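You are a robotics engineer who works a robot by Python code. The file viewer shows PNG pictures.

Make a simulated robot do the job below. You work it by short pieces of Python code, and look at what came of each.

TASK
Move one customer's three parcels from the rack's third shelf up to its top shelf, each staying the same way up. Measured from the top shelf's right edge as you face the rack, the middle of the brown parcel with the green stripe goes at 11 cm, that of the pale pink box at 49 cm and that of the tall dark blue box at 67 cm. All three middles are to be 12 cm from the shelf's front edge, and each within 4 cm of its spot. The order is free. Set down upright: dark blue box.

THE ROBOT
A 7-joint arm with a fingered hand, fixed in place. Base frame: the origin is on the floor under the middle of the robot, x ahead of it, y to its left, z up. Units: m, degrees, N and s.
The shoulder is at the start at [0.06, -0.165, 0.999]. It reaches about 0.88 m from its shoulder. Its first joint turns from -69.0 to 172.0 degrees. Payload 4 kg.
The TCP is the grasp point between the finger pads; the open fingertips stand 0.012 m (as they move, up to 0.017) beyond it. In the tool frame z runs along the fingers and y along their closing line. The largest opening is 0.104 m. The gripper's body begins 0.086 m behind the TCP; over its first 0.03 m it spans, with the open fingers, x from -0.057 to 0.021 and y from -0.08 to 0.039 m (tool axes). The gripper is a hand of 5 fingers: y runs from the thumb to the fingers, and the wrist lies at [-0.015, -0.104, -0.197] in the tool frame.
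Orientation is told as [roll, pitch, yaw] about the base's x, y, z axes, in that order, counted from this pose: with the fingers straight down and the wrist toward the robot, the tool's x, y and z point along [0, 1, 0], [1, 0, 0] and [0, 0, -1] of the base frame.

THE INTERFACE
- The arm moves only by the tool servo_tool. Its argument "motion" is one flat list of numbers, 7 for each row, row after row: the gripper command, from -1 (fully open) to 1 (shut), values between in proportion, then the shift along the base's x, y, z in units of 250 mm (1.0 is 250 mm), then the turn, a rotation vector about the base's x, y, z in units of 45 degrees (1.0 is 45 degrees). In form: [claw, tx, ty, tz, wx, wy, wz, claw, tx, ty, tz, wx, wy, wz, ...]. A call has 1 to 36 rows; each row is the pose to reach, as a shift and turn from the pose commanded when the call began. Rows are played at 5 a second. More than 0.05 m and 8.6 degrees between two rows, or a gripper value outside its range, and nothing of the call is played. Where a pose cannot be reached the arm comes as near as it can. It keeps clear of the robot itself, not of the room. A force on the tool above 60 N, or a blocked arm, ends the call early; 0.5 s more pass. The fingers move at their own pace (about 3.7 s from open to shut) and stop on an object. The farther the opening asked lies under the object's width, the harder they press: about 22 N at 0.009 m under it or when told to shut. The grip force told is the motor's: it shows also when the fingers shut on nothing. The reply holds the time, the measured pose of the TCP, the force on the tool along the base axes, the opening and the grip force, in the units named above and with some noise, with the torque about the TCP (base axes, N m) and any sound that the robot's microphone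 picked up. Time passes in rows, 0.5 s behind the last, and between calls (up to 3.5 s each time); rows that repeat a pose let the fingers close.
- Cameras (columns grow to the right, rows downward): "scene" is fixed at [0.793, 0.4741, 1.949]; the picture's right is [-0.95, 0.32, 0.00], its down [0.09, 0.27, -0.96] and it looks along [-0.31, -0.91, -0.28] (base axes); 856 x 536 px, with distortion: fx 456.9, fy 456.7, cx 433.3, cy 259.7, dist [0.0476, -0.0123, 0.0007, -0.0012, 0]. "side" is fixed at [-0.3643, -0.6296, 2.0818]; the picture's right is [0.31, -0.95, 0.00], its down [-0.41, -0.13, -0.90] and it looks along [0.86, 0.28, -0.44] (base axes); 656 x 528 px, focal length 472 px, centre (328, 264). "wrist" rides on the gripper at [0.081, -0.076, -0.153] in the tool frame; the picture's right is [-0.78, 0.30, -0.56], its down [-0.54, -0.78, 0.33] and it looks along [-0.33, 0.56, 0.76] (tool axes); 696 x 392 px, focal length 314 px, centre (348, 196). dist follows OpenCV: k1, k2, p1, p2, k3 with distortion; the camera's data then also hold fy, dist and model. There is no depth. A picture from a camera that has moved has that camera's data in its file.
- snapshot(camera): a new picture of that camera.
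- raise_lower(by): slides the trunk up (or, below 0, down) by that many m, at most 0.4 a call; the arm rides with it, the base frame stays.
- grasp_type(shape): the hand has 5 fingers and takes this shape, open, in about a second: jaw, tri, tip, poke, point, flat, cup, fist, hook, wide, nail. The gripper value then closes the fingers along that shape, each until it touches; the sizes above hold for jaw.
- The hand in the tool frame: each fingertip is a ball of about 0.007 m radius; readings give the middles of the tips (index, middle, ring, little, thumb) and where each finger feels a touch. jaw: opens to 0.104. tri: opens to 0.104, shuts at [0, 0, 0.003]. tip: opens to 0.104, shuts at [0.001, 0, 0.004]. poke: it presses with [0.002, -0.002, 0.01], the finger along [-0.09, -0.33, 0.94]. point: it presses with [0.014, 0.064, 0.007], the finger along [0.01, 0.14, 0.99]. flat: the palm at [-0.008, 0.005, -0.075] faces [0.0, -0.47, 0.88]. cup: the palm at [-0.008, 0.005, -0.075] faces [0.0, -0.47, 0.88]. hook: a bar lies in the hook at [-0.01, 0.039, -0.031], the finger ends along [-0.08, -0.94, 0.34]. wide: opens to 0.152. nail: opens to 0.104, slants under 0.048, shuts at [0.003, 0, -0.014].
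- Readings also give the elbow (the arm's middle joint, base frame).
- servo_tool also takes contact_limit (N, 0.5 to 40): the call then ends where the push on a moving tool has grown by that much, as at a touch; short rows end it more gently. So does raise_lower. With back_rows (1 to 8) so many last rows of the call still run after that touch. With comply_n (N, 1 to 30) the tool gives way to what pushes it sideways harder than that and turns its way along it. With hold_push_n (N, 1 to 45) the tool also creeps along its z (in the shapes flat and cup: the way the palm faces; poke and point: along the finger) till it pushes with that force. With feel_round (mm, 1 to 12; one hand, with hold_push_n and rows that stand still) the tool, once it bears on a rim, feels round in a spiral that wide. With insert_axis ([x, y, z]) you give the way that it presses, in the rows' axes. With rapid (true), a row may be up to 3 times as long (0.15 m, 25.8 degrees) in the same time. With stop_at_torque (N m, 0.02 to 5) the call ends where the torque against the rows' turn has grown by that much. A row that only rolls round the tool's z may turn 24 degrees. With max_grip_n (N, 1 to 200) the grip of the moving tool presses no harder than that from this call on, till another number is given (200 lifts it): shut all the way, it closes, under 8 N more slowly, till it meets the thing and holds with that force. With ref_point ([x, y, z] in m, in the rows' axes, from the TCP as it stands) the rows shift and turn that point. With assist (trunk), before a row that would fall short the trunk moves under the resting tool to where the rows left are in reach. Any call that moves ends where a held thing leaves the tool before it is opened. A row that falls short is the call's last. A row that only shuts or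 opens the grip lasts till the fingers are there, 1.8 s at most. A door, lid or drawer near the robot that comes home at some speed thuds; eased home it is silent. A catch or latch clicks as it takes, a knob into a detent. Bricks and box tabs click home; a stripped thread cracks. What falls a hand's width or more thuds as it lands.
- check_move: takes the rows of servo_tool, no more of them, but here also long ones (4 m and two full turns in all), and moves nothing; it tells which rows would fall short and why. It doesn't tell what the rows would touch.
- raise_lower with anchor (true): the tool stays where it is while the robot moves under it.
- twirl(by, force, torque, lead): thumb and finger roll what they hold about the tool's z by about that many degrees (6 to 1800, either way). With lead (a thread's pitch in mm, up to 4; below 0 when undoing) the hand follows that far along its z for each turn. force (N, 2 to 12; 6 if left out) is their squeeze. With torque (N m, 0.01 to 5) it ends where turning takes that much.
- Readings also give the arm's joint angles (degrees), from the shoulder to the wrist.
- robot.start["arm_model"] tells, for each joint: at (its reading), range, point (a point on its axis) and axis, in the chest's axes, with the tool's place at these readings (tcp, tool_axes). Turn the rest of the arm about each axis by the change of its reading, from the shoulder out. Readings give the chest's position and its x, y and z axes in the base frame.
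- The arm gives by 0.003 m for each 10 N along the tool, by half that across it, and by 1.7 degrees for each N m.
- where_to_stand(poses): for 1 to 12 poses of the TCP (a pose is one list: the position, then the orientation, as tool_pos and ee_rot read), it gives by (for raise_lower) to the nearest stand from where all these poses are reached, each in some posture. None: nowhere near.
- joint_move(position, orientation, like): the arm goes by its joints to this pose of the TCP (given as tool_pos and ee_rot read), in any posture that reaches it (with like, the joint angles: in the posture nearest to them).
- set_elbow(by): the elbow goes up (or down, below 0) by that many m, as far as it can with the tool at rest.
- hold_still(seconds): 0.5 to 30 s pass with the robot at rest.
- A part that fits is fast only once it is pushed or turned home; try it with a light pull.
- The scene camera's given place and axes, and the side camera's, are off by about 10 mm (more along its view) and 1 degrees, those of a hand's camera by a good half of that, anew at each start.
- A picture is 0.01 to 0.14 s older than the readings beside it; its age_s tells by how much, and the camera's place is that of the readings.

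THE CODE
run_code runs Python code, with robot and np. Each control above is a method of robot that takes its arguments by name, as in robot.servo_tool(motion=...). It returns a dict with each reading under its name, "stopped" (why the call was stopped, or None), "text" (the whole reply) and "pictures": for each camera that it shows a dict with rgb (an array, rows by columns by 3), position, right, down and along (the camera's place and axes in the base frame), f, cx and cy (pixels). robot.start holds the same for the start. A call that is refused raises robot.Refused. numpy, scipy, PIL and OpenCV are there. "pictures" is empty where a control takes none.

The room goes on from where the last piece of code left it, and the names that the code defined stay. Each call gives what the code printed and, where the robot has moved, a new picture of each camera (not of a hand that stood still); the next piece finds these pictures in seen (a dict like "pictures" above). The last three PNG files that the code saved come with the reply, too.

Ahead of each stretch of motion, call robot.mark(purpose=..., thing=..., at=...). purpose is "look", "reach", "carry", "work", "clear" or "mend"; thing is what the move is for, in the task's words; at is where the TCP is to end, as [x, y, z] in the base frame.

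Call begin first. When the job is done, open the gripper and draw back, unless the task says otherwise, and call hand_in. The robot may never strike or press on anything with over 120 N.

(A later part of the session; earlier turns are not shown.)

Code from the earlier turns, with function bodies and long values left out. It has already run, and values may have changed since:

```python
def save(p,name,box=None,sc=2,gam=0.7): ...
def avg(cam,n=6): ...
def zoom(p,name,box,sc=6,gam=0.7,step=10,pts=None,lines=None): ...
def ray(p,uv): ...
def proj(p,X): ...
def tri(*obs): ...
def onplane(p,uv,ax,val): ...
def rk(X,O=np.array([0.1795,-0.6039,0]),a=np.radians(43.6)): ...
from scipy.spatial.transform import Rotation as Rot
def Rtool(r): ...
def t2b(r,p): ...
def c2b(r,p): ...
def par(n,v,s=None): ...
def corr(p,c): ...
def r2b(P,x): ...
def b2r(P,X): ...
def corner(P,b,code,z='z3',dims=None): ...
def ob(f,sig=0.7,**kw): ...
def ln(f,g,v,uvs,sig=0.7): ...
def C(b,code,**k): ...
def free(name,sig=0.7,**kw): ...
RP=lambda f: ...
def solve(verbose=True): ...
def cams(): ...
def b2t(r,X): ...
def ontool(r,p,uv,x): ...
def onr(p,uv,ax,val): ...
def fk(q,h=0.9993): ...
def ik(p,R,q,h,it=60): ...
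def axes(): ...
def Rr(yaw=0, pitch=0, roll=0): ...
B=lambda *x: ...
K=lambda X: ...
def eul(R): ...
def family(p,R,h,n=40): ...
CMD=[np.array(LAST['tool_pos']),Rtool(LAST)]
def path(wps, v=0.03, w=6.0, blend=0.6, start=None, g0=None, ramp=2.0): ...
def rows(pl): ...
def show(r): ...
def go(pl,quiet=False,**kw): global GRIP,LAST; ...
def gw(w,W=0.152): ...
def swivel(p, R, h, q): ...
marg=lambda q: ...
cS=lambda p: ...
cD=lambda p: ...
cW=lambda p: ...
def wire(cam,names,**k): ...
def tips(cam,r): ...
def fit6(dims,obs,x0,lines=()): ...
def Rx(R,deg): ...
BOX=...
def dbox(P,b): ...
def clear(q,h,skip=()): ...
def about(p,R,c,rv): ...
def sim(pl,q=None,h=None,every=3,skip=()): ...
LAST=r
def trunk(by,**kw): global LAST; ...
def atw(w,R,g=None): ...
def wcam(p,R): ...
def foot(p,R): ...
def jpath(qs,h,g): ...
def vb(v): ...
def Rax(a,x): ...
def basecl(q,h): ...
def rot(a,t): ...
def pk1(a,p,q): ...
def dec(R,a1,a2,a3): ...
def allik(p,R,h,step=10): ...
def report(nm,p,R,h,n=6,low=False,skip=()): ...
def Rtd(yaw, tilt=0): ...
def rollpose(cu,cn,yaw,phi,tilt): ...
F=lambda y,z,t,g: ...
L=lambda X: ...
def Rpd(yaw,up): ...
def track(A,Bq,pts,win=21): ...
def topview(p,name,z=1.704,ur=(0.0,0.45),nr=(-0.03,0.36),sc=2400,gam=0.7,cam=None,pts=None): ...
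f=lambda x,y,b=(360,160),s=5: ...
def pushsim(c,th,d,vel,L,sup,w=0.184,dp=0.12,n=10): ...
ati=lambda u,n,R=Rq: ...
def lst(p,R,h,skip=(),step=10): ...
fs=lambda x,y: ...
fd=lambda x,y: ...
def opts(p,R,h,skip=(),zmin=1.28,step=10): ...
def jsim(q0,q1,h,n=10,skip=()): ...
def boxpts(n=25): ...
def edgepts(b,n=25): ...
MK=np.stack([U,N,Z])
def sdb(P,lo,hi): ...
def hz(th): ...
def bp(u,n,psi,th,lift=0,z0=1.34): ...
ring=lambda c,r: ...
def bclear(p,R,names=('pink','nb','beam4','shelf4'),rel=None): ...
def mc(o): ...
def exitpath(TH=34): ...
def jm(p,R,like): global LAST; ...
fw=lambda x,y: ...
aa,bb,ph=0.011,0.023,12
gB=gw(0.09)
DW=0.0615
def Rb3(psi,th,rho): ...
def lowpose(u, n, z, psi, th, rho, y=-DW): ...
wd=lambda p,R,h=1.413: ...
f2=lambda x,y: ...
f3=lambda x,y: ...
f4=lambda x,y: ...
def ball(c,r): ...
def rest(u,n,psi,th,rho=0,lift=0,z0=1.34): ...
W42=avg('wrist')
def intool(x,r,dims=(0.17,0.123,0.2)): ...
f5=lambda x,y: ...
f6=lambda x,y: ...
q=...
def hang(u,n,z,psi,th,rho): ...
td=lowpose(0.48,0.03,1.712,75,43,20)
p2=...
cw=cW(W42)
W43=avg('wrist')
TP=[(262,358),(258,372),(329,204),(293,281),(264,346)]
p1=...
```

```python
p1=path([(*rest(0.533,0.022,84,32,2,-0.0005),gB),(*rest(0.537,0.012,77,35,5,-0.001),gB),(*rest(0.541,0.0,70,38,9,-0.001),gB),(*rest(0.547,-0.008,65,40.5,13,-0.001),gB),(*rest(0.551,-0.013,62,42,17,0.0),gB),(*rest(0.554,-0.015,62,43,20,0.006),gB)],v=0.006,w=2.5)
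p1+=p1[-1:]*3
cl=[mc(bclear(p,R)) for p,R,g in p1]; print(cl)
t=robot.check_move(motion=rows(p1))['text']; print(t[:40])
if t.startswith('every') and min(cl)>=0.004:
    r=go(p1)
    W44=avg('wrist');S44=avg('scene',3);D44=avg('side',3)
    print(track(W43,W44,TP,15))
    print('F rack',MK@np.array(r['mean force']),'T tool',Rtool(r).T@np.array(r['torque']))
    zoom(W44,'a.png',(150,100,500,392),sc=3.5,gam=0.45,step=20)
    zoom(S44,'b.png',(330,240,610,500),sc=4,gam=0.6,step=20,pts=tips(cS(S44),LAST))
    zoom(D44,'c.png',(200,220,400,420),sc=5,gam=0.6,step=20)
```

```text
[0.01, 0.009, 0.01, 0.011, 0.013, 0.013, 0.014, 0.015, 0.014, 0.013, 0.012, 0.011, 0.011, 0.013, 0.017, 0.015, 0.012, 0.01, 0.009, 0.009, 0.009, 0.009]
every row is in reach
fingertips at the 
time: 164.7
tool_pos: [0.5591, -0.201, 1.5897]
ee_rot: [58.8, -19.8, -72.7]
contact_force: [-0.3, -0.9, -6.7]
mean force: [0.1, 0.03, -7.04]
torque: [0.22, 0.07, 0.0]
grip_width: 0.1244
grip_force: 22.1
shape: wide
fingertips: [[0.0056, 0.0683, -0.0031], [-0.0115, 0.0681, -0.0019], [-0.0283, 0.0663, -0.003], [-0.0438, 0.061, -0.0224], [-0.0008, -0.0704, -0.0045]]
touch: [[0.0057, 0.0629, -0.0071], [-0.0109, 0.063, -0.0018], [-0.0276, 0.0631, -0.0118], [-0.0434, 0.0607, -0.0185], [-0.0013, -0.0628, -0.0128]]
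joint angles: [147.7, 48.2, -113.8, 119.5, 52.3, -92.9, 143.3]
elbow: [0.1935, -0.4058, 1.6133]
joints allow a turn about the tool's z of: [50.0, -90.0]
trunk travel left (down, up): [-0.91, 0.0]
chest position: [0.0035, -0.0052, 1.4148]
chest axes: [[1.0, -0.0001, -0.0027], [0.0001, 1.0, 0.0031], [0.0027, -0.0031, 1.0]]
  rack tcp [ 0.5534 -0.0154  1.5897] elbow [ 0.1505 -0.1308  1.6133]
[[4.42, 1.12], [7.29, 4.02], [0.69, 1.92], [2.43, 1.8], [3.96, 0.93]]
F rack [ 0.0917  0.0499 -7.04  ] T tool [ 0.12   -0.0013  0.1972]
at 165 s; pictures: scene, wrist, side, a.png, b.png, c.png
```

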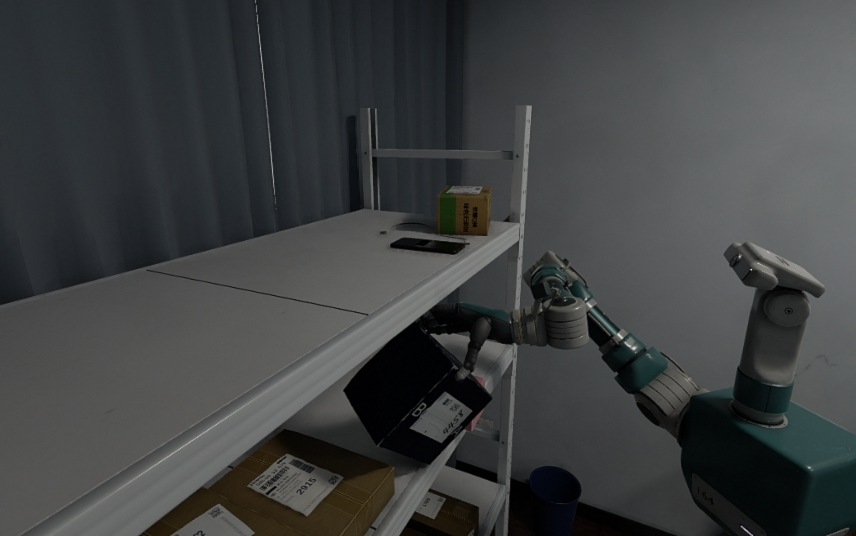

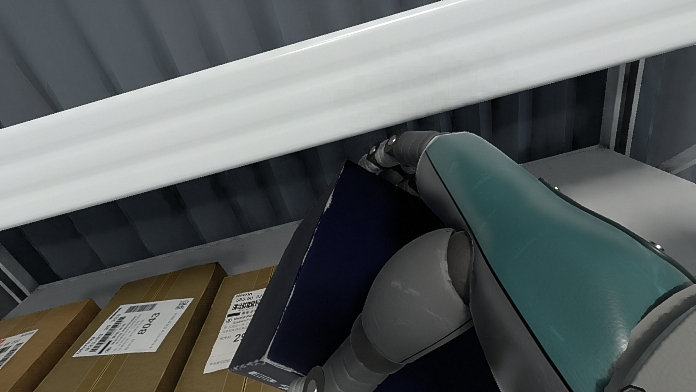

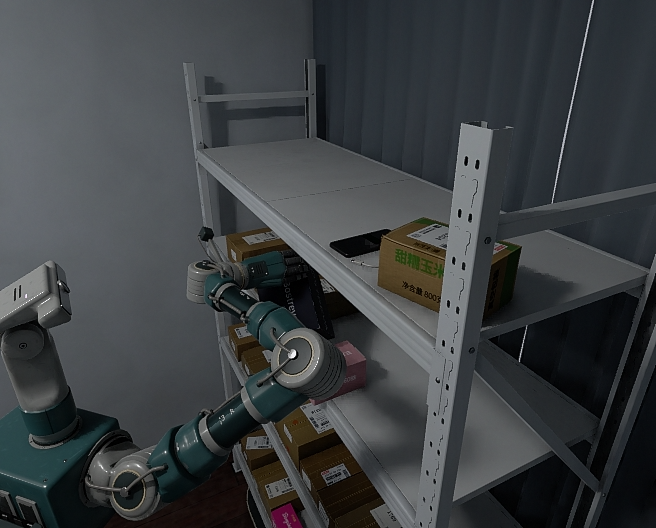

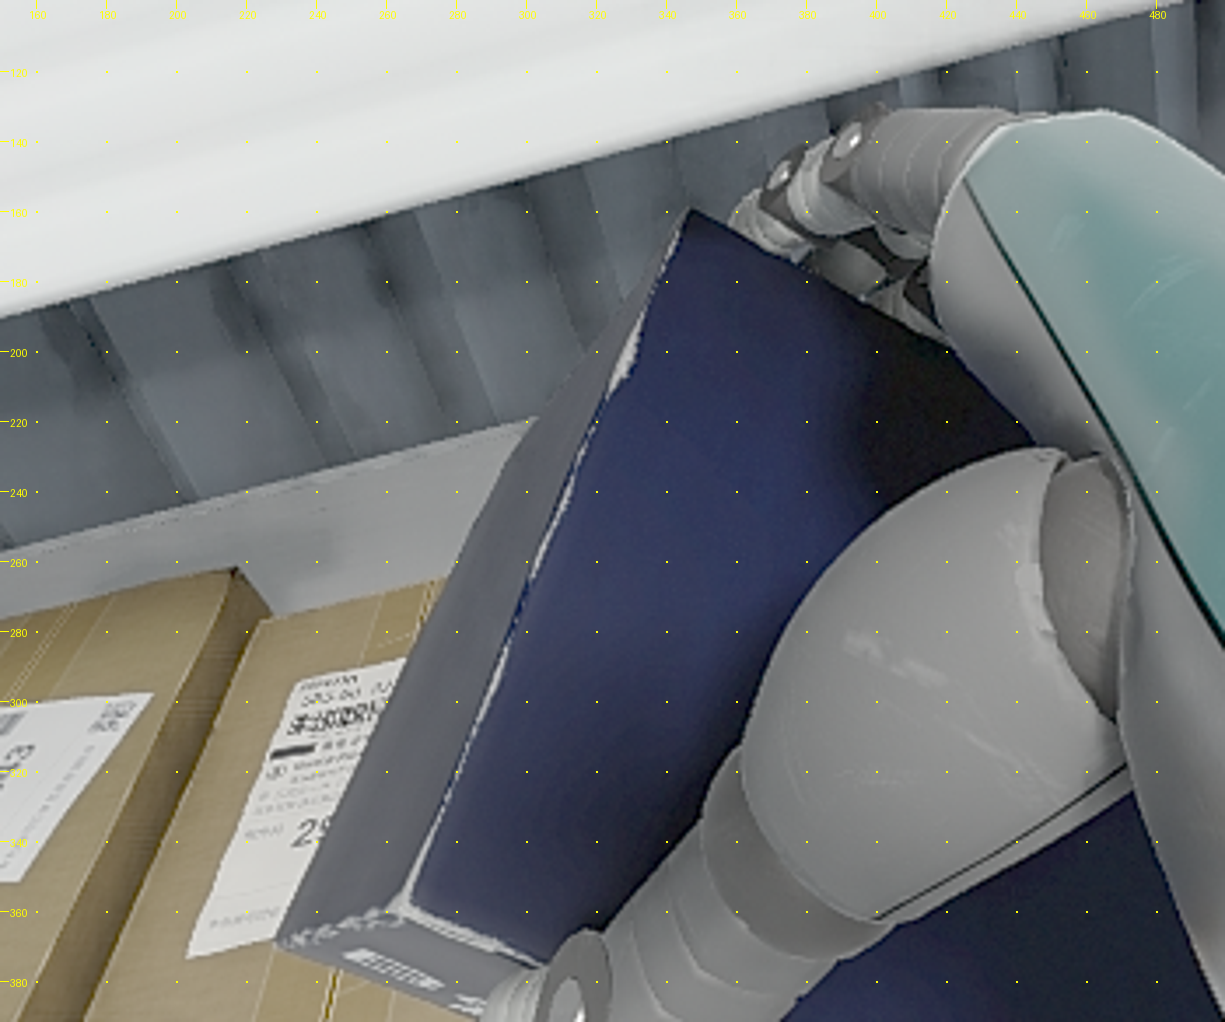

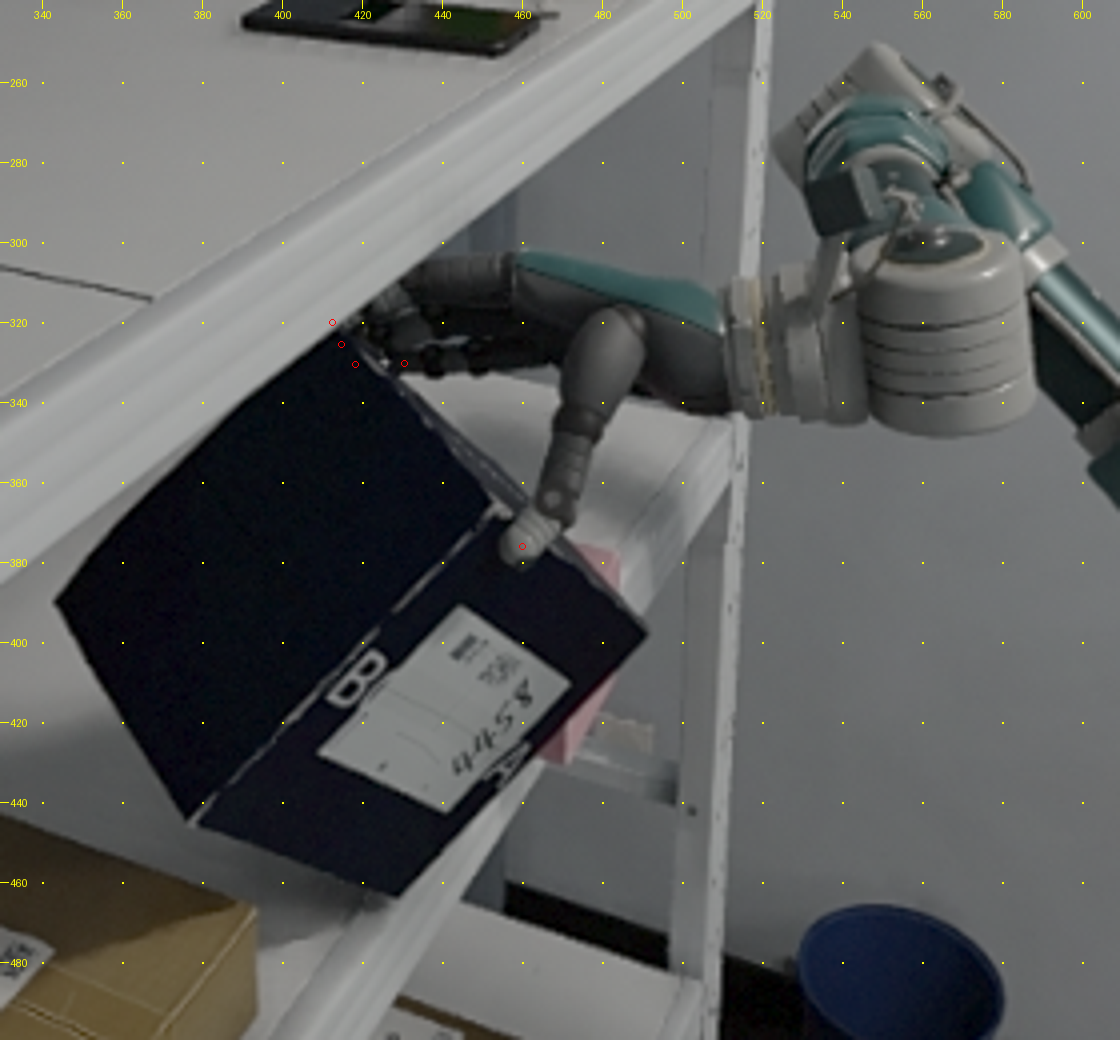

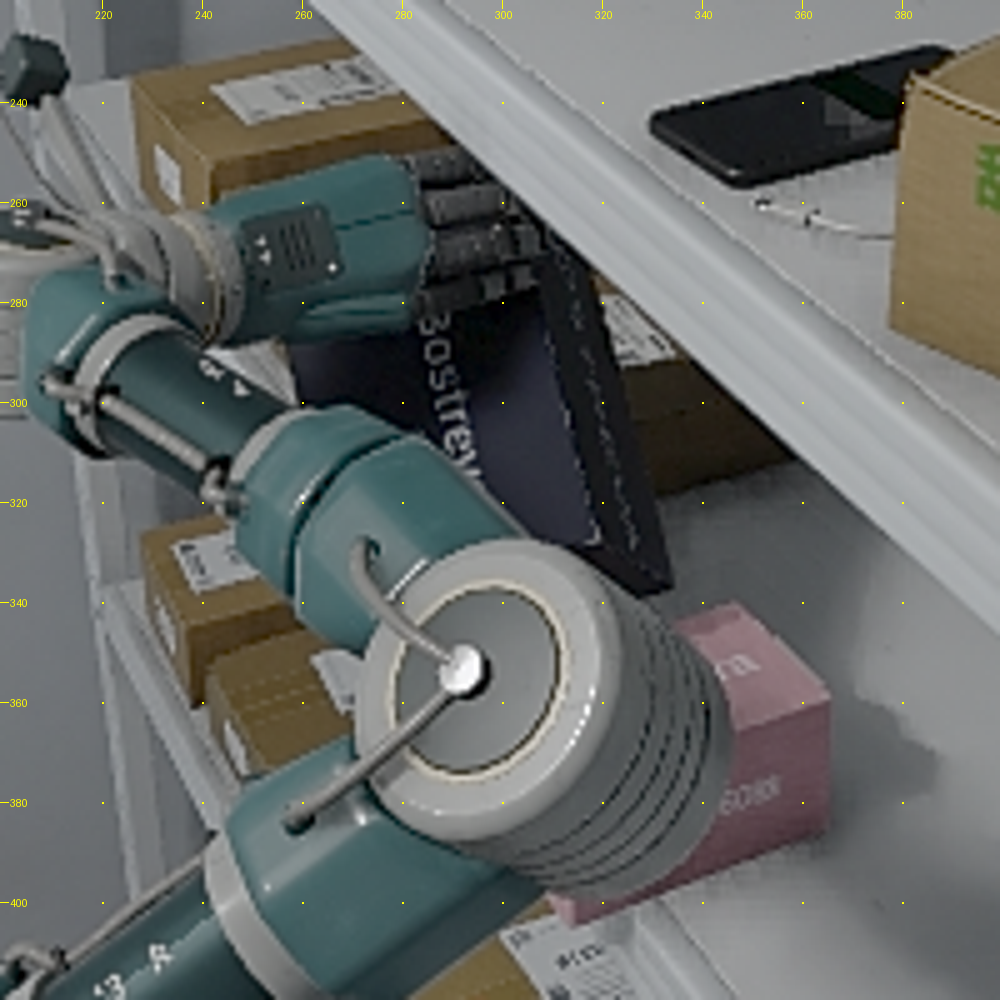

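```python
cs=cS(S44);cw=cW(W44);cd=cD(D44)
f7=lambda x,y:f(x,y,(200,220),5)
x0=np.r_[0.56,0.02,1.48,Rot.from_rotvec([-0.33,0.7,0.4]).as_rotvec()]
x44=fit6((0.17,0.123,0.2),[(cs,'TFL',f5(189,824)),(cs,'TFR',f5(497,505)),(cs,'BFR',f5(650,634)),(cs,'BFL',f5(399,899)),(cs,'TBL',f5(53,601)),(cw,'TFR',f3(405,906)),(cw,'TFL',f3(274,942)),(cw,'TBR',f3(689,208)),(cd,'BBL',f7(676,586)),(cd,'BBR',f7(601,541))],x0,lines=[(cw,'TBR','BBR',f3(945,342))])
c44=intool(x44,LAST); r44=LAST
r=robot.hold_still(seconds=1.5); LAST=r; show(r)
W45=avg('wrist')
TP=[(265,358),(262,376),(329,205),(293,285),(347,160),(232,368)]
print(track(W44,W45,TP,15))
```

```text
centre [0.5386 0.0168 1.4854] rot(u,n,z) [ 7.8198 46.8548 31.9118] rms 0.7409301046509736
  BFL [ 0.5386 -0.0007  1.3415]
  BFR [ 0.4452 -0.0891  1.4526]
  BBL [0.4873 0.1037 1.3814]
  BBR [0.3938 0.0153 1.4925]
  tool TFR [ 0.0221 -0.0618 -0.0057]
  tool TBR [ 0.0224  0.0612 -0.0017]
  tool BFR [-0.1736 -0.06   -0.047 ]
  tool BBR [-0.1733  0.0629 -0.043 ]
  tool TFL [-0.013  -0.0671  0.1605]
  tool BFL [-0.2087 -0.0654  0.1192]
  tool BBL [-0.2084  0.0576  0.1232]
  edge F at x=0 [ 0.     -0.0616 -0.0104] rel pitch 11.9
  edge B at x=0 [ 0.      0.0614 -0.0065] rel pitch 11.9
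time: 166.2
tool_pos: [0.559, -0.2008, 1.5897]
ee_rot: [58.8, -19.8, -72.7]
contact_force: [0.0, -0.4, -7.3]
mean force: [-0.13, 0.03, -7.36]
torque: [0.25, 0.08, 0.02]
grip_width: 0.1247
grip_force: 21.7
shape: wide
fingertips: [[0.0061, 0.0686, -0.0044], [-0.0115, 0.0681, -0.0019], [-0.0279, 0.067, -0.0031], [-0.0437, 0.0608, -0.0219], [0.0008, -0.0691, -0.0047]]
touch: [[0.0065, 0.0635, -0.0072], [-0.0116, 0.063, -0.0018], [-0.0276, 0.0622, -0.0097], [-0.0453, 0.0605, -0.018], [-0.0002, -0.0628, -0.0126]]
joint angles: [147.7, 48.2, -113.8, 119.5, 52.3, -92.9, 143.3]
elbow: [0.1935, -0.4058, 1.6133]
trunk travel left (down, up): [-0.91, 0.0]
chest position: [0.0034, -0.0051, 1.4148]
chest axes: [[1.0, 0.0, -0.0027], [0.0, 1.0, 0.0031], [0.0027, -0.0031, 1.0]]
  rack tcp [ 0.5534 -0.0156  1.5897] elbow [ 0.1505 -0.1308  1.6133]
[[-3.56, -2.7], [-3.47, -1.06], [-0.26, -1.27], [-1.93, -2.39], [0.46, -0.27], [-3.45, -1.26]]
at 166 s; pictures: scene, wrist, side
```

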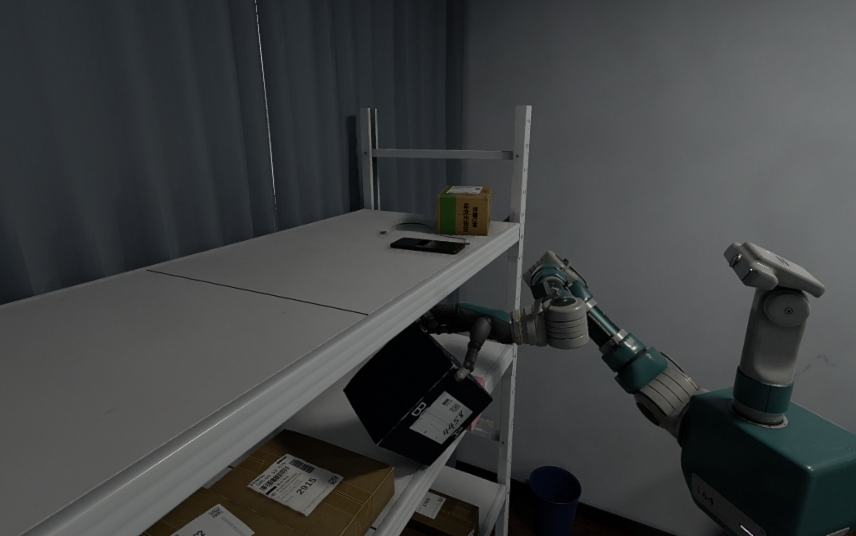

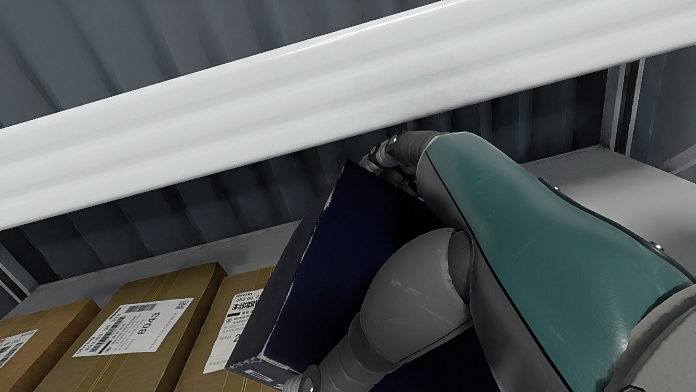

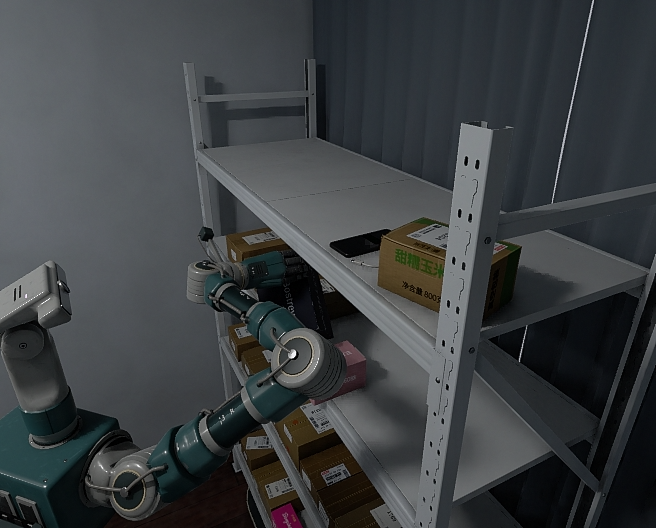

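```python
BFL=np.array([-0.208,-0.066,0.120]);BBL=np.array([-0.208,0.057,0.123])
def lp(u,n,z,psi,th,rho,c=None):
    R=Rb3(psi,th-ph,rho); return B(u,n,z)-R@(BFL if c is None else c),R
for th in(41,43):
    for rho in(12,14,16,18,20):
        s=''
        for psi in(62,70,78):
            for u in(0.44,0.47):
                ns=[n for n in np.arange(-0.2,0.15,0.002) if wd(*lp(u,n,1.709+min(n,0)*np.tan(np.radians(rho)),psi,th,rho),1.4148)<0.655]
                s+=' | %d u%.2f n%6.3f'%(psi,u,max(ns) if ns else np.nan)
        print(th,rho,s)
for rho in(15,17):
    td=lp(0.455,0.012,1.709,72,42.5,rho); print(K(td[0]),K(td[0]+td[1]@BBL),wd(*td,1.4148))
p2=path([(*hang(0.56,-0.05,1.595,64,44,17),gB),(*hang(0.585,-0.16,1.64,72,45,9),gB),(*hang(0.56,-0.18,1.76,74,45,8),gB),(*hang(0.50,-0.18,1.93,73,44,9),gB),(*hang(0.485,-0.13,1.962,72,43,13),gB),(*lp(0.455,-0.03,1.713,72,42.5,16),gB)],v=0.022,w=2.5,blend=1.2,ramp=3)
print(len(p2)); sim(p2,skip=('blue',))
print([mc(bclear(p,R,names=('pink','nb','beam4','shelf4','phone','shelf3'))) for p,R,g in p2]); print(np.round([wd(p,R,1.4148) for p,R,g in p2[-12:]],3))
P=np.array([p for p,R,g in p2]); print('max acc',np.linalg.norm(np.diff(P,2,axis=0),axis=1).max()*25)
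print(robot.check_move(motion=rows(p2[:36]))['text'][:200])
```

```text
41 12  | 62 u0.44 n 0.020 | 62 u0.47 n 0.006 | 70 u0.44 n 0.012 | 70 u0.47 n 0.000 | 78 u0.44 n-0.002 | 78 u0.47 n-0.008
41 14  | 62 u0.44 n 0.038 | 62 u0.47 n 0.022 | 70 u0.44 n 0.030 | 70 u0.47 n 0.018 | 78 u0.44 n 0.016 | 78 u0.47 n 0.006
41 16  | 62 u0.44 n 0.054 | 62 u0.47 n 0.040 | 70 u0.44 n 0.048 | 70 u0.47 n 0.036 | 78 u0.44 n 0.034 | 78 u0.47 n 0.026
41 18  | 62 u0.44 n 0.072 | 62 u0.47 n 0.056 | 70 u0.44 n 0.066 | 70 u0.47 n 0.056 | 78 u0.44 n 0.054 | 78 u0.47 n 0.046
41 20  | 62 u0.44 n 0.090 | 62 u0.47 n 0.074 | 70 u0.44 n 0.086 | 70 u0.47 n 0.074 | 78 u0.44 n 0.074 | 78 u0.47 n 0.066
43 12  | 62 u0.44 n-0.004 | 62 u0.47 n-0.014 | 70 u0.44 n-0.008 | 70 u0.47 n-0.016 | 78 u0.44 n-0.016 | 78 u0.47 n-0.022
43 14  | 62 u0.44 n 0.012 | 62 u0.47 n-0.004 | 70 u0.44 n 0.008 | 70 u0.47 n-0.004 | 78 u0.44 n-0.002 | 78 u0.47 n-0.008
43 16  | 62 u0.44 n 0.030 | 62 u0.47 n 0.012 | 70 u0.44 n 0.028 | 70 u0.47 n 0.014 | 78 u0.44 n 0.018 | 78 u0.47 n 0.006
43 18  | 62 u0.44 n 0.050 | 62 u0.47 n 0.032 | 70 u0.44 n 0.048 | 70 u0.47 n 0.034 | 78 u0.44 n 0.038 | 78 u0.47 n 0.028
43 20  | 62 u0.44 n 0.068 | 62 u0.47 n 0.050 | 70 u0.44 n 0.068 | 70 u0.47 n 0.054 | 78 u0.44 n 0.058 | 78 u0.47 n 0.048
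[0.4566 0.0142 1.958 ] [0.4206 0.1262 1.7394] 0.653376816514297
[0.4593 0.0059 1.9579] [0.421  0.1251 1.7435] 0.6461793101265016
32
0 [ 147.   48. -114.  119.   52.  -92.  143.] e0.0000 tcp [ 0.555 -0.018  1.59 ] elb [ 0.15 -0.13  1.61] (0.074, 'elbow', 'beam4') (0.033, 'beam4')
3 [ 149.   45. -109.  119.   61.  -94.  145.] e0.0000 tcp [ 0.564 -0.066  1.602] elb [ 0.16 -0.14  1.63] (0.076, 'elbow', 'beam4') (0.016, 'beam4')
6 [ 152.   41. -103.  118.   71.  -96.  146.] e0.0000 tcp [ 0.577 -0.124  1.626] elb [ 0.17 -0.16  1.65] (0.086, 'elbow', 'beam4') (0.043, 'beam4')
9 [155.  37. -98. 112.  78. -97. 143.] e0.0000 tcp [ 0.579 -0.162  1.666] elb [ 0.18 -0.17  1.67] (0.102, 'elbow', 'beam4') (0.079, 'beam4')
12 [158.  35. -95. 102.  82. -98. 134.] e0.0000 tcp [ 0.567 -0.174  1.727] elb [ 0.17 -0.19  1.68] (0.119, 'elbow', 'beam4') (0.093, 'beam4')
15 [ 161.   33.  -93.   90.   84. -100.  125.] e0.0000 tcp [ 0.55  -0.18   1.789] elb [ 0.18 -0.21  1.7 ] (0.139, 'elbow', 'beam4') (0.124, 'beam4')
18 [ 165.   29.  -93.   77.   84. -102.  115.] e0.0000 tcp [ 0.528 -0.18   1.85 ] elb [ 0.18 -0.24  1.71] (0.162, 'elbow', 'beam4') (0.17, 'beam4')
21 [ 167.   23.  -93.   61.   83. -102.  104.] e0.0000 tcp [ 0.507 -0.177  1.909] elb [ 0.2  -0.27  1.73] (0.192, 'elbow', 'beam4') (0.218, 'beam4')
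24 [167.  19. -94.  47.  80. -98.  91.] e0.0000 tcp [ 0.489 -0.143  1.951] elb [ 0.21 -0.28  1.73] (0.205, 'elbow', 'beam4') (0.245, 'beam4')
27 [165.  21. -95.  41.  78. -92.  83.] e0.0000 tcp [ 0.472 -0.084  1.962] elb [ 0.21 -0.26  1.73] (0.189, 'elbow', 'beam4') (0.242, 'phone')
30 [163.  23. -96.  37.  77. -88.  77.] e0.0002 tcp [ 0.459 -0.035  1.962] elb [ 0.21 -0.25  1.72] (0.173, 'elbow', 'beam4') (0.222, 'brown')
31 [163.  23. -96.  36.  77. -87.  77.] e0.0000 tcp [ 0.458 -0.032  1.962] elb [ 0.21 -0.25  1.72] (0.173, 'elbow', 'beam4') (0.22, 'brown')
[0.006, 0.007, 0.011, 0.016, 0.028, 0.041, 0.054, 0.066, 0.073, 0.074, 0.072, 0.068, 0.065, 0.068, 0.07, 0.071, 0.073, 0.076, 0.078, 0.08, 0.082, 0.081, 0.075, 0.062, 0.049, 0.041, 0.04, 0.036, 0.031, 0.026, 0.023, 0.022]
[0.574 0.59  0.604 0.615 0.622 0.628 0.631 0.633 0.635 0.637 0.639 0.64 ]
max acc 0.1804786338583422
every row is in reach
fingertips at the last pose, as now bent (base frame): [[0.509, -0.314, 1.987], [0.505, -0.321, 1.972], [0.498, -0.328, 1.958], [0.474, -0.335, 1.953], [0.447, -0.199, 1.945]]
at 166 s; pictures: scene, wrist, side
```

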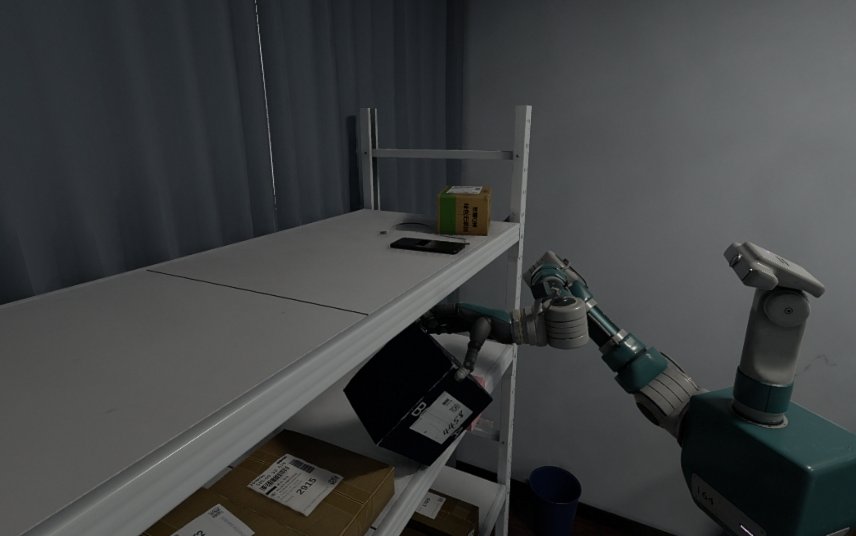

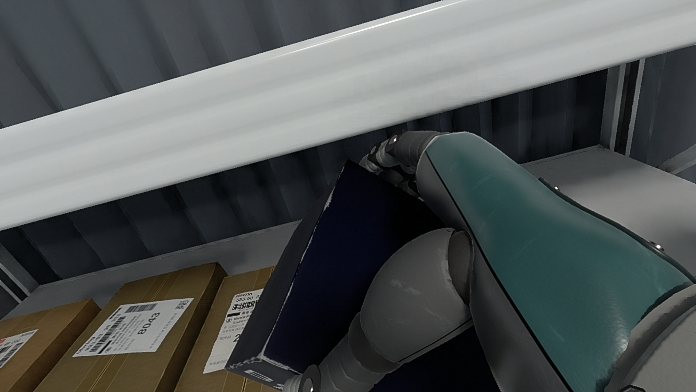

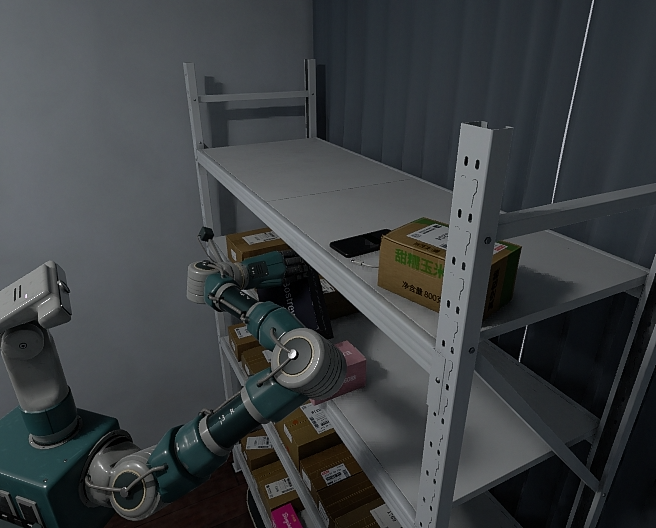

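```python
p2=path([(*hang(0.56,-0.05,1.596,64,44,17),gB),(*hang(0.58,-0.145,1.64,72,45,9),gB),(*hang(0.555,-0.16,1.76,74,45,8),gB),(*hang(0.505,-0.16,1.93,72,44.5,9),gB),(*hang(0.488,-0.115,1.96,71,43.5,12),gB),(*lp(0.46,-0.03,1.712,70,43,15),gB)],v=0.021,w=2.5,blend=1.2,ramp=3)
cl=[mc(bclear(p,R,names=('pink','nb','beam4','shelf4','phone','shelf3'))) for p,R,g in p2]; print(len(p2),cl)
t=robot.check_move(motion=rows(p2))['text']; print(t[:40])
if t.startswith('every') and min(cl)>=0.005:
    r=go(p2)
    W46=avg('wrist');S46=avg('scene',3);D46=avg('side',3)
    print(track(W45,W46,TP,15))
    zoom(W46,'a.png',(150,100,500,392),sc=3.5,gam=0.45,step=20)
    zoom(S46,'b.png',(330,60,610,320),sc=4,gam=0.6,step=20,pts=proj(cS(S46),[t2b(r,BFL),t2b(r,BBL)]))
    zoom(D46,'c.png',(230,70,430,270),sc=5,gam=0.6,step=20,pts=proj(cD(D46),[t2b(r,BFL),t2b(r,BBL)]))
```

```text
32 [0.006, 0.007, 0.01, 0.013, 0.024, 0.035, 0.047, 0.056, 0.06, 0.059, 0.055, 0.051, 0.047, 0.049, 0.05, 0.051, 0.053, 0.055, 0.057, 0.06, 0.062, 0.063, 0.06, 0.05, 0.04, 0.035, 0.035, 0.032, 0.028, 0.024, 0.021, 0.02]
every row is in reach
fingertips at the 
time: 173.2
tool_pos: [0.4873, -0.2582, 1.9617]
ee_rot: [58.9, -14.6, -64.6]
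contact_force: [-1.2, -0.6, -8.2]
torque: [0.1, 0.06, -0.02]
grip_width: 0.1248
grip_force: 22.3
shape: wide
fingertips: [[0.0049, 0.0681, -0.0034], [-0.0106, 0.067, -0.001], [-0.0279, 0.067, -0.0031], [-0.0445, 0.0587, -0.0205], [0.0008, -0.0691, -0.0047]]
touch: [[0.0054, 0.0625, -0.0056], [-0.0114, 0.0623, -0.0021], [-0.0281, 0.0624, -0.0098], [-0.0444, 0.0593, -0.0156], [-0.0001, -0.063, -0.0122]]
joint angles: [162.7, 20.1, -96.9, 32.2, 76.8, -88.3, 76.9]
elbow: [0.1565, -0.2638, 1.7263]
joints allow a turn about the tool's z of: [10.0, -100.0]
trunk travel left (down, up): [-0.91, 0.0]
chest position: [0.0024, -0.0042, 1.4156]
chest axes: [[1.0, 0.0, -0.0021], [0.0, 1.0, 0.003], [0.0021, -0.003, 1.0]]
  rack tcp [ 0.4622 -0.0261  1.9617] elbow [ 0.2253 -0.2571  1.7263]
[[0.73, 0.58], [0.26, 0.94], [0.31, 1.02], [0.15, 1.6], [0.18, 1.56], [-1.11, 0.59]]
at 173 s; pictures: scene, wrist, side, a.png, b.png, c.png
```

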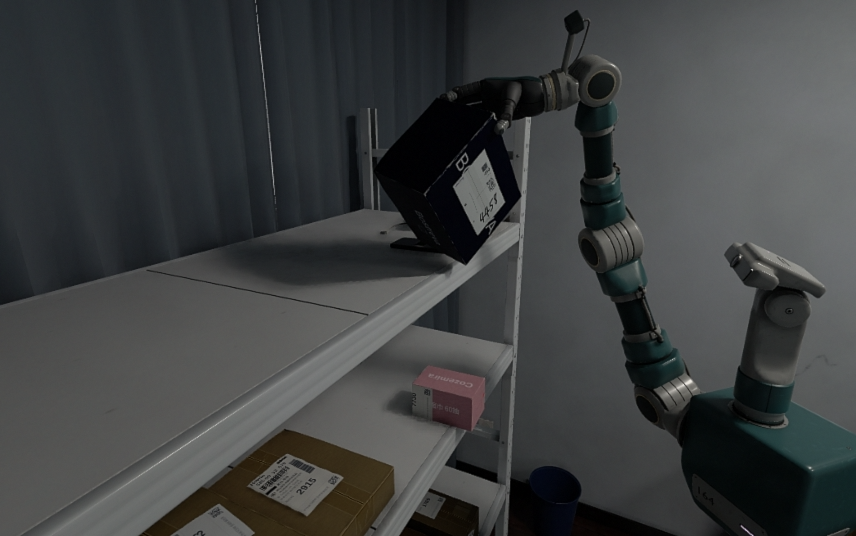

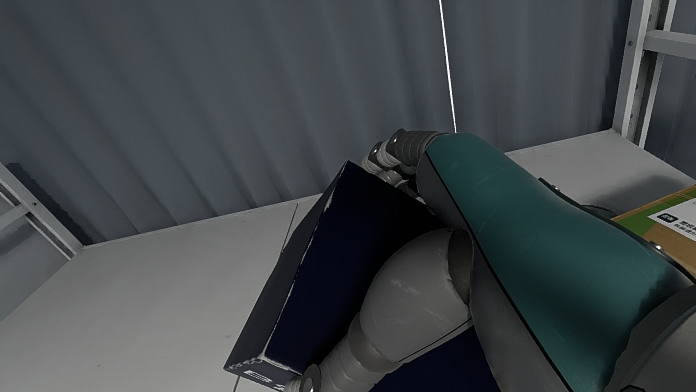

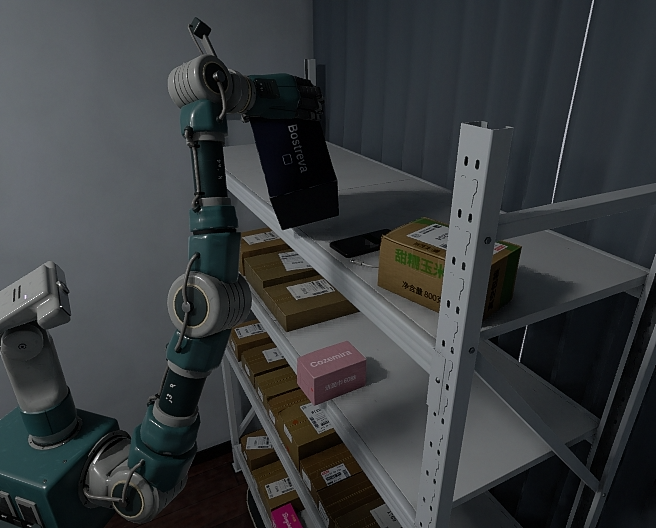

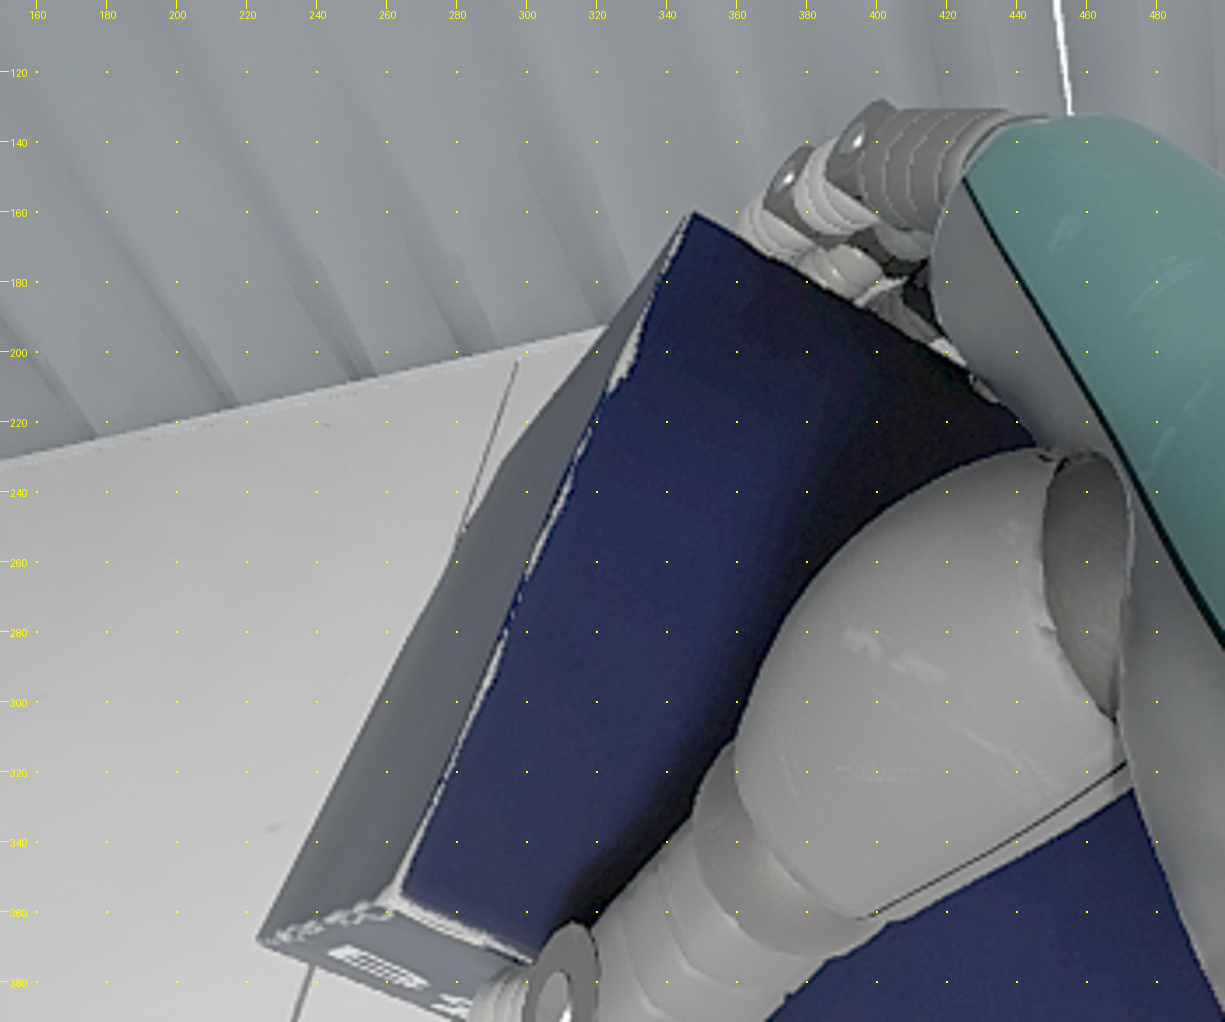

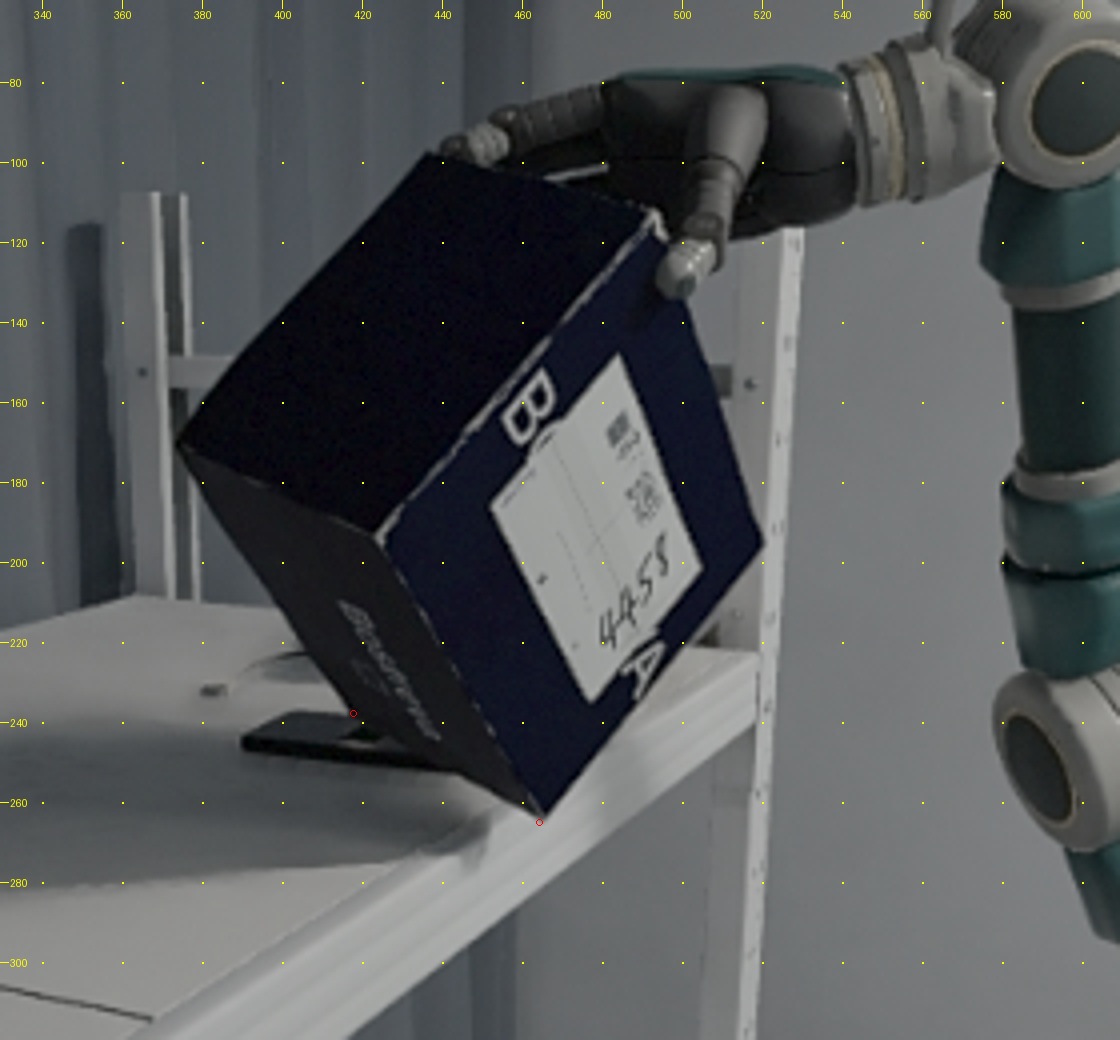

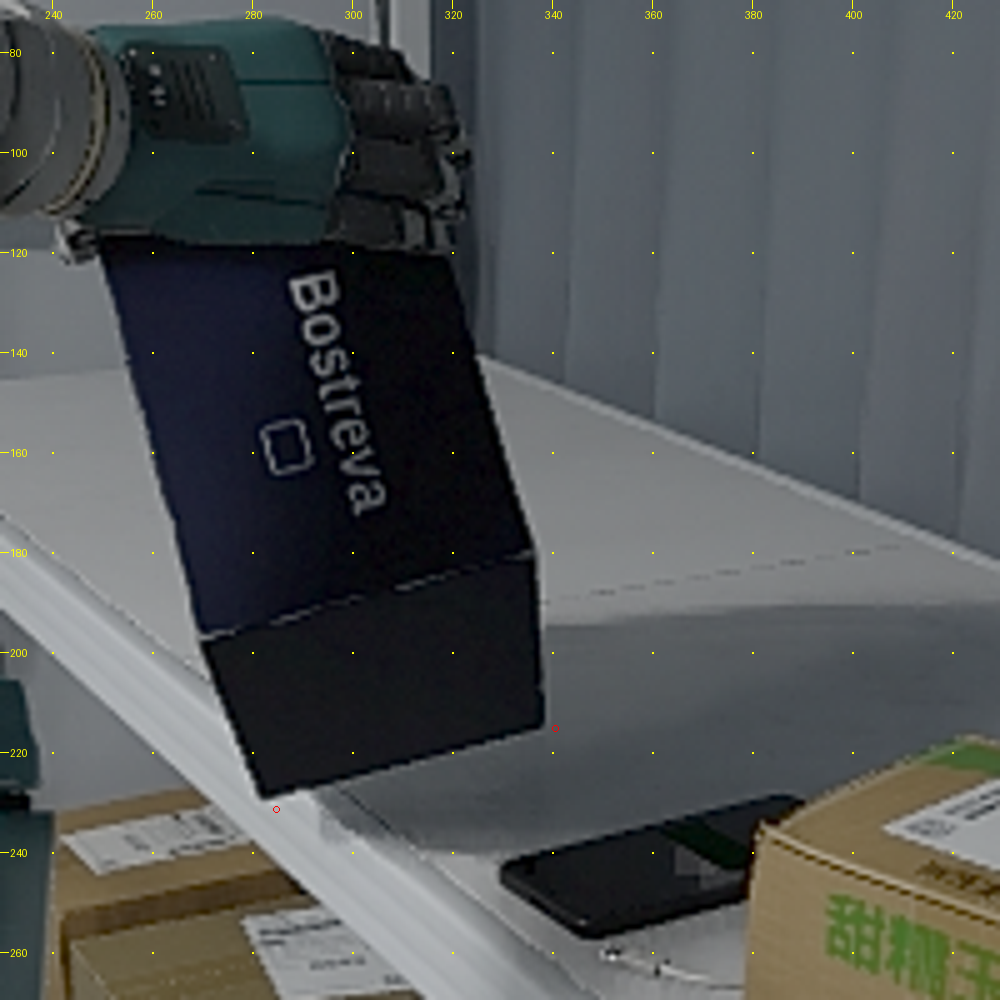

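```python
cs=cS(S46);cw=cW(W46);cd=cD(D46)
f8=lambda x,y:f(x,y,(330,60),4); f9=lambda x,y:f(x,y,(230,70),5)
x0=np.r_[0.46,0.0,1.85,x44[3:]]
x46=fit6((0.17,0.123,0.2),[(cs,'TFL',f8(377,539)),(cs,'TFR',f8(654,210)),(cs,'BFR',f8(766,544)),(cs,'BFL',f8(544,822)),(cs,'TBL',f8(175,442)),(cs,'TBR',f8(431,150)),(cw,'TFR',f3(396,900)),(cw,'TFL',f3(256,939)),(cw,'TBR',f3(691,211)),(cd,'BBL',f9(546,728)),(cd,'BBR',f9(536,550)),(cd,'BFL',f9(260,800)),(cd,'BFR',f9(200,639))],x0)
c46=intool(x46,LAST); r46=LAST
BFL=c46['BFL'];BBL=c46['BBL']
print(wd(*CMD,1.4156))
for n,rho,z in((0.01,16,1.706),(0.022,17,1.705),(0.022,16.5,1.699)):
    print(wd(*lp(0.462,n,z,69,43,rho),1.4156))
```

```text
centre [ 0.4576 -0.0036  1.8554] rot(u,n,z) [ 4.8379 44.2741 22.1806] rms 0.9081525997249335
  BFL [ 0.4624 -0.0357  1.7142]
  BFR [ 0.352  -0.0987  1.827 ]
  BBL [0.4243 0.0783 1.7406]
  BBR [0.3139 0.0152 1.8534]
  tool TFR [ 0.0248 -0.0613 -0.0069]
  tool TBR [ 0.0223  0.0616 -0.0021]
  tool BFR [-0.1712 -0.0638 -0.0465]
  tool BBR [-0.1738  0.059  -0.0417]
  tool TFL [-0.0087 -0.0686  0.1596]
  tool BFL [-0.2047 -0.0712  0.12  ]
  tool BBL [-0.2073  0.0517  0.1248]
  edge F at x=0 [ 0.     -0.0616 -0.012 ] rel pitch 11.4
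  edge B at x=0 [ 0.      0.0613 -0.0066] rel pitch 11.4
0.6438594650703768
0.6479761715885826
0.6479598110637145
0.644228724158988
at 173 s; pictures: none, as the robot has not moved
```

```python
p3=path([(*lp(0.466,0.018,1.709,69,43,16.5),gB),(*lp(0.468,0.024,1.699,69,42.5,16.5),gB)],v=0.008,w=2,blend=0.8)
p3+=p3[-1:]*2
print(len(p3),np.round([wd(p,R,1.4156) for p,R,g in p3],3))
t=robot.check_move(motion=rows(p3))['text']; print(t[:40])
if t.startswith('every'):
    r=go(p3)
    W47=avg('wrist');S47=avg('scene',3);D47=avg('side',3)
    print(track(W46,W47,TP,15)); print(K(t2b(r,BFL)))
    print('F rack',MK@np.array(r['mean force']),'T tool',Rtool(r).T@np.array(r['torque']))
    zoom(S47,'b.png',(330,60,610,320),sc=4,gam=0.6,step=20,pts=proj(cS(S47),[t2b(r,BFL),t2b(r,BBL)]))
    zoom(D47,'c.png',(230,70,430,270),sc=5,gam=0.6,step=20,pts=proj(cD(D47),[t2b(r,BFL),t2b(r,BBL)]))
```

```text
12 [0.644 0.645 0.646 0.648 0.649 0.65  0.651 0.649 0.645 0.644 0.644 0.644]
every row is in reach
fingertips at the 
time: 176.0
tool_pos: [0.5264, -0.2916, 1.9479]
ee_rot: [59.2, -16.5, -65.6]
contact_force: [-1.4, -1.5, 3.2]
mean force: [-0.14, -0.61, 1.83]
torque: [0.08, 0.27, 0.03]
grip_width: 0.1244
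grip_force: 22.1
shape: wide
fingertips: [[0.0049, 0.0683, -0.0035], [-0.0112, 0.0677, -0.0018], [-0.0273, 0.0677, -0.0041], [-0.0427, 0.0592, -0.0212], [0.0027, -0.0676, -0.0034]]
touch: [[0.0063, 0.0646, -0.0061], [-0.0114, 0.0626, -0.0016], [-0.0266, 0.0621, -0.0102], [-0.0436, 0.059, -0.0174], [0.0023, -0.062, -0.0122]]
joint angles: [158.8, 22.7, -96.7, 32.3, 74.2, -82.7, 75.2]
elbow: [0.1795, -0.2778, 1.7117]
joints allow a turn about the tool's z of: [10.0, -90.0]
trunk travel left (down, up): [-0.91, 0.0]
chest position: [0.002, -0.0027, 1.4135]
chest axes: [[1.0, -0.0001, -0.0012], [0.0001, 1.0, 0.0027], [0.0012, -0.0027, 1.0]]
  rack tcp [0.466  0.0252 1.9479] elbow [ 0.2316 -0.2309  1.7117]
[[-4.56, -6.35], [-1.55, -0.78], [-0.84, -2.95], [-21.35, 34.57], [-0.2, -1.07], [-1.33, -0.09]]
[0.4646 0.0237 1.7002]
F rack [-0.5318  0.3301  1.83  ] T tool [ 0.171  -0.1956  0.1127]
at 176 s; pictures: scene, wrist, side, b.png, c.png
```

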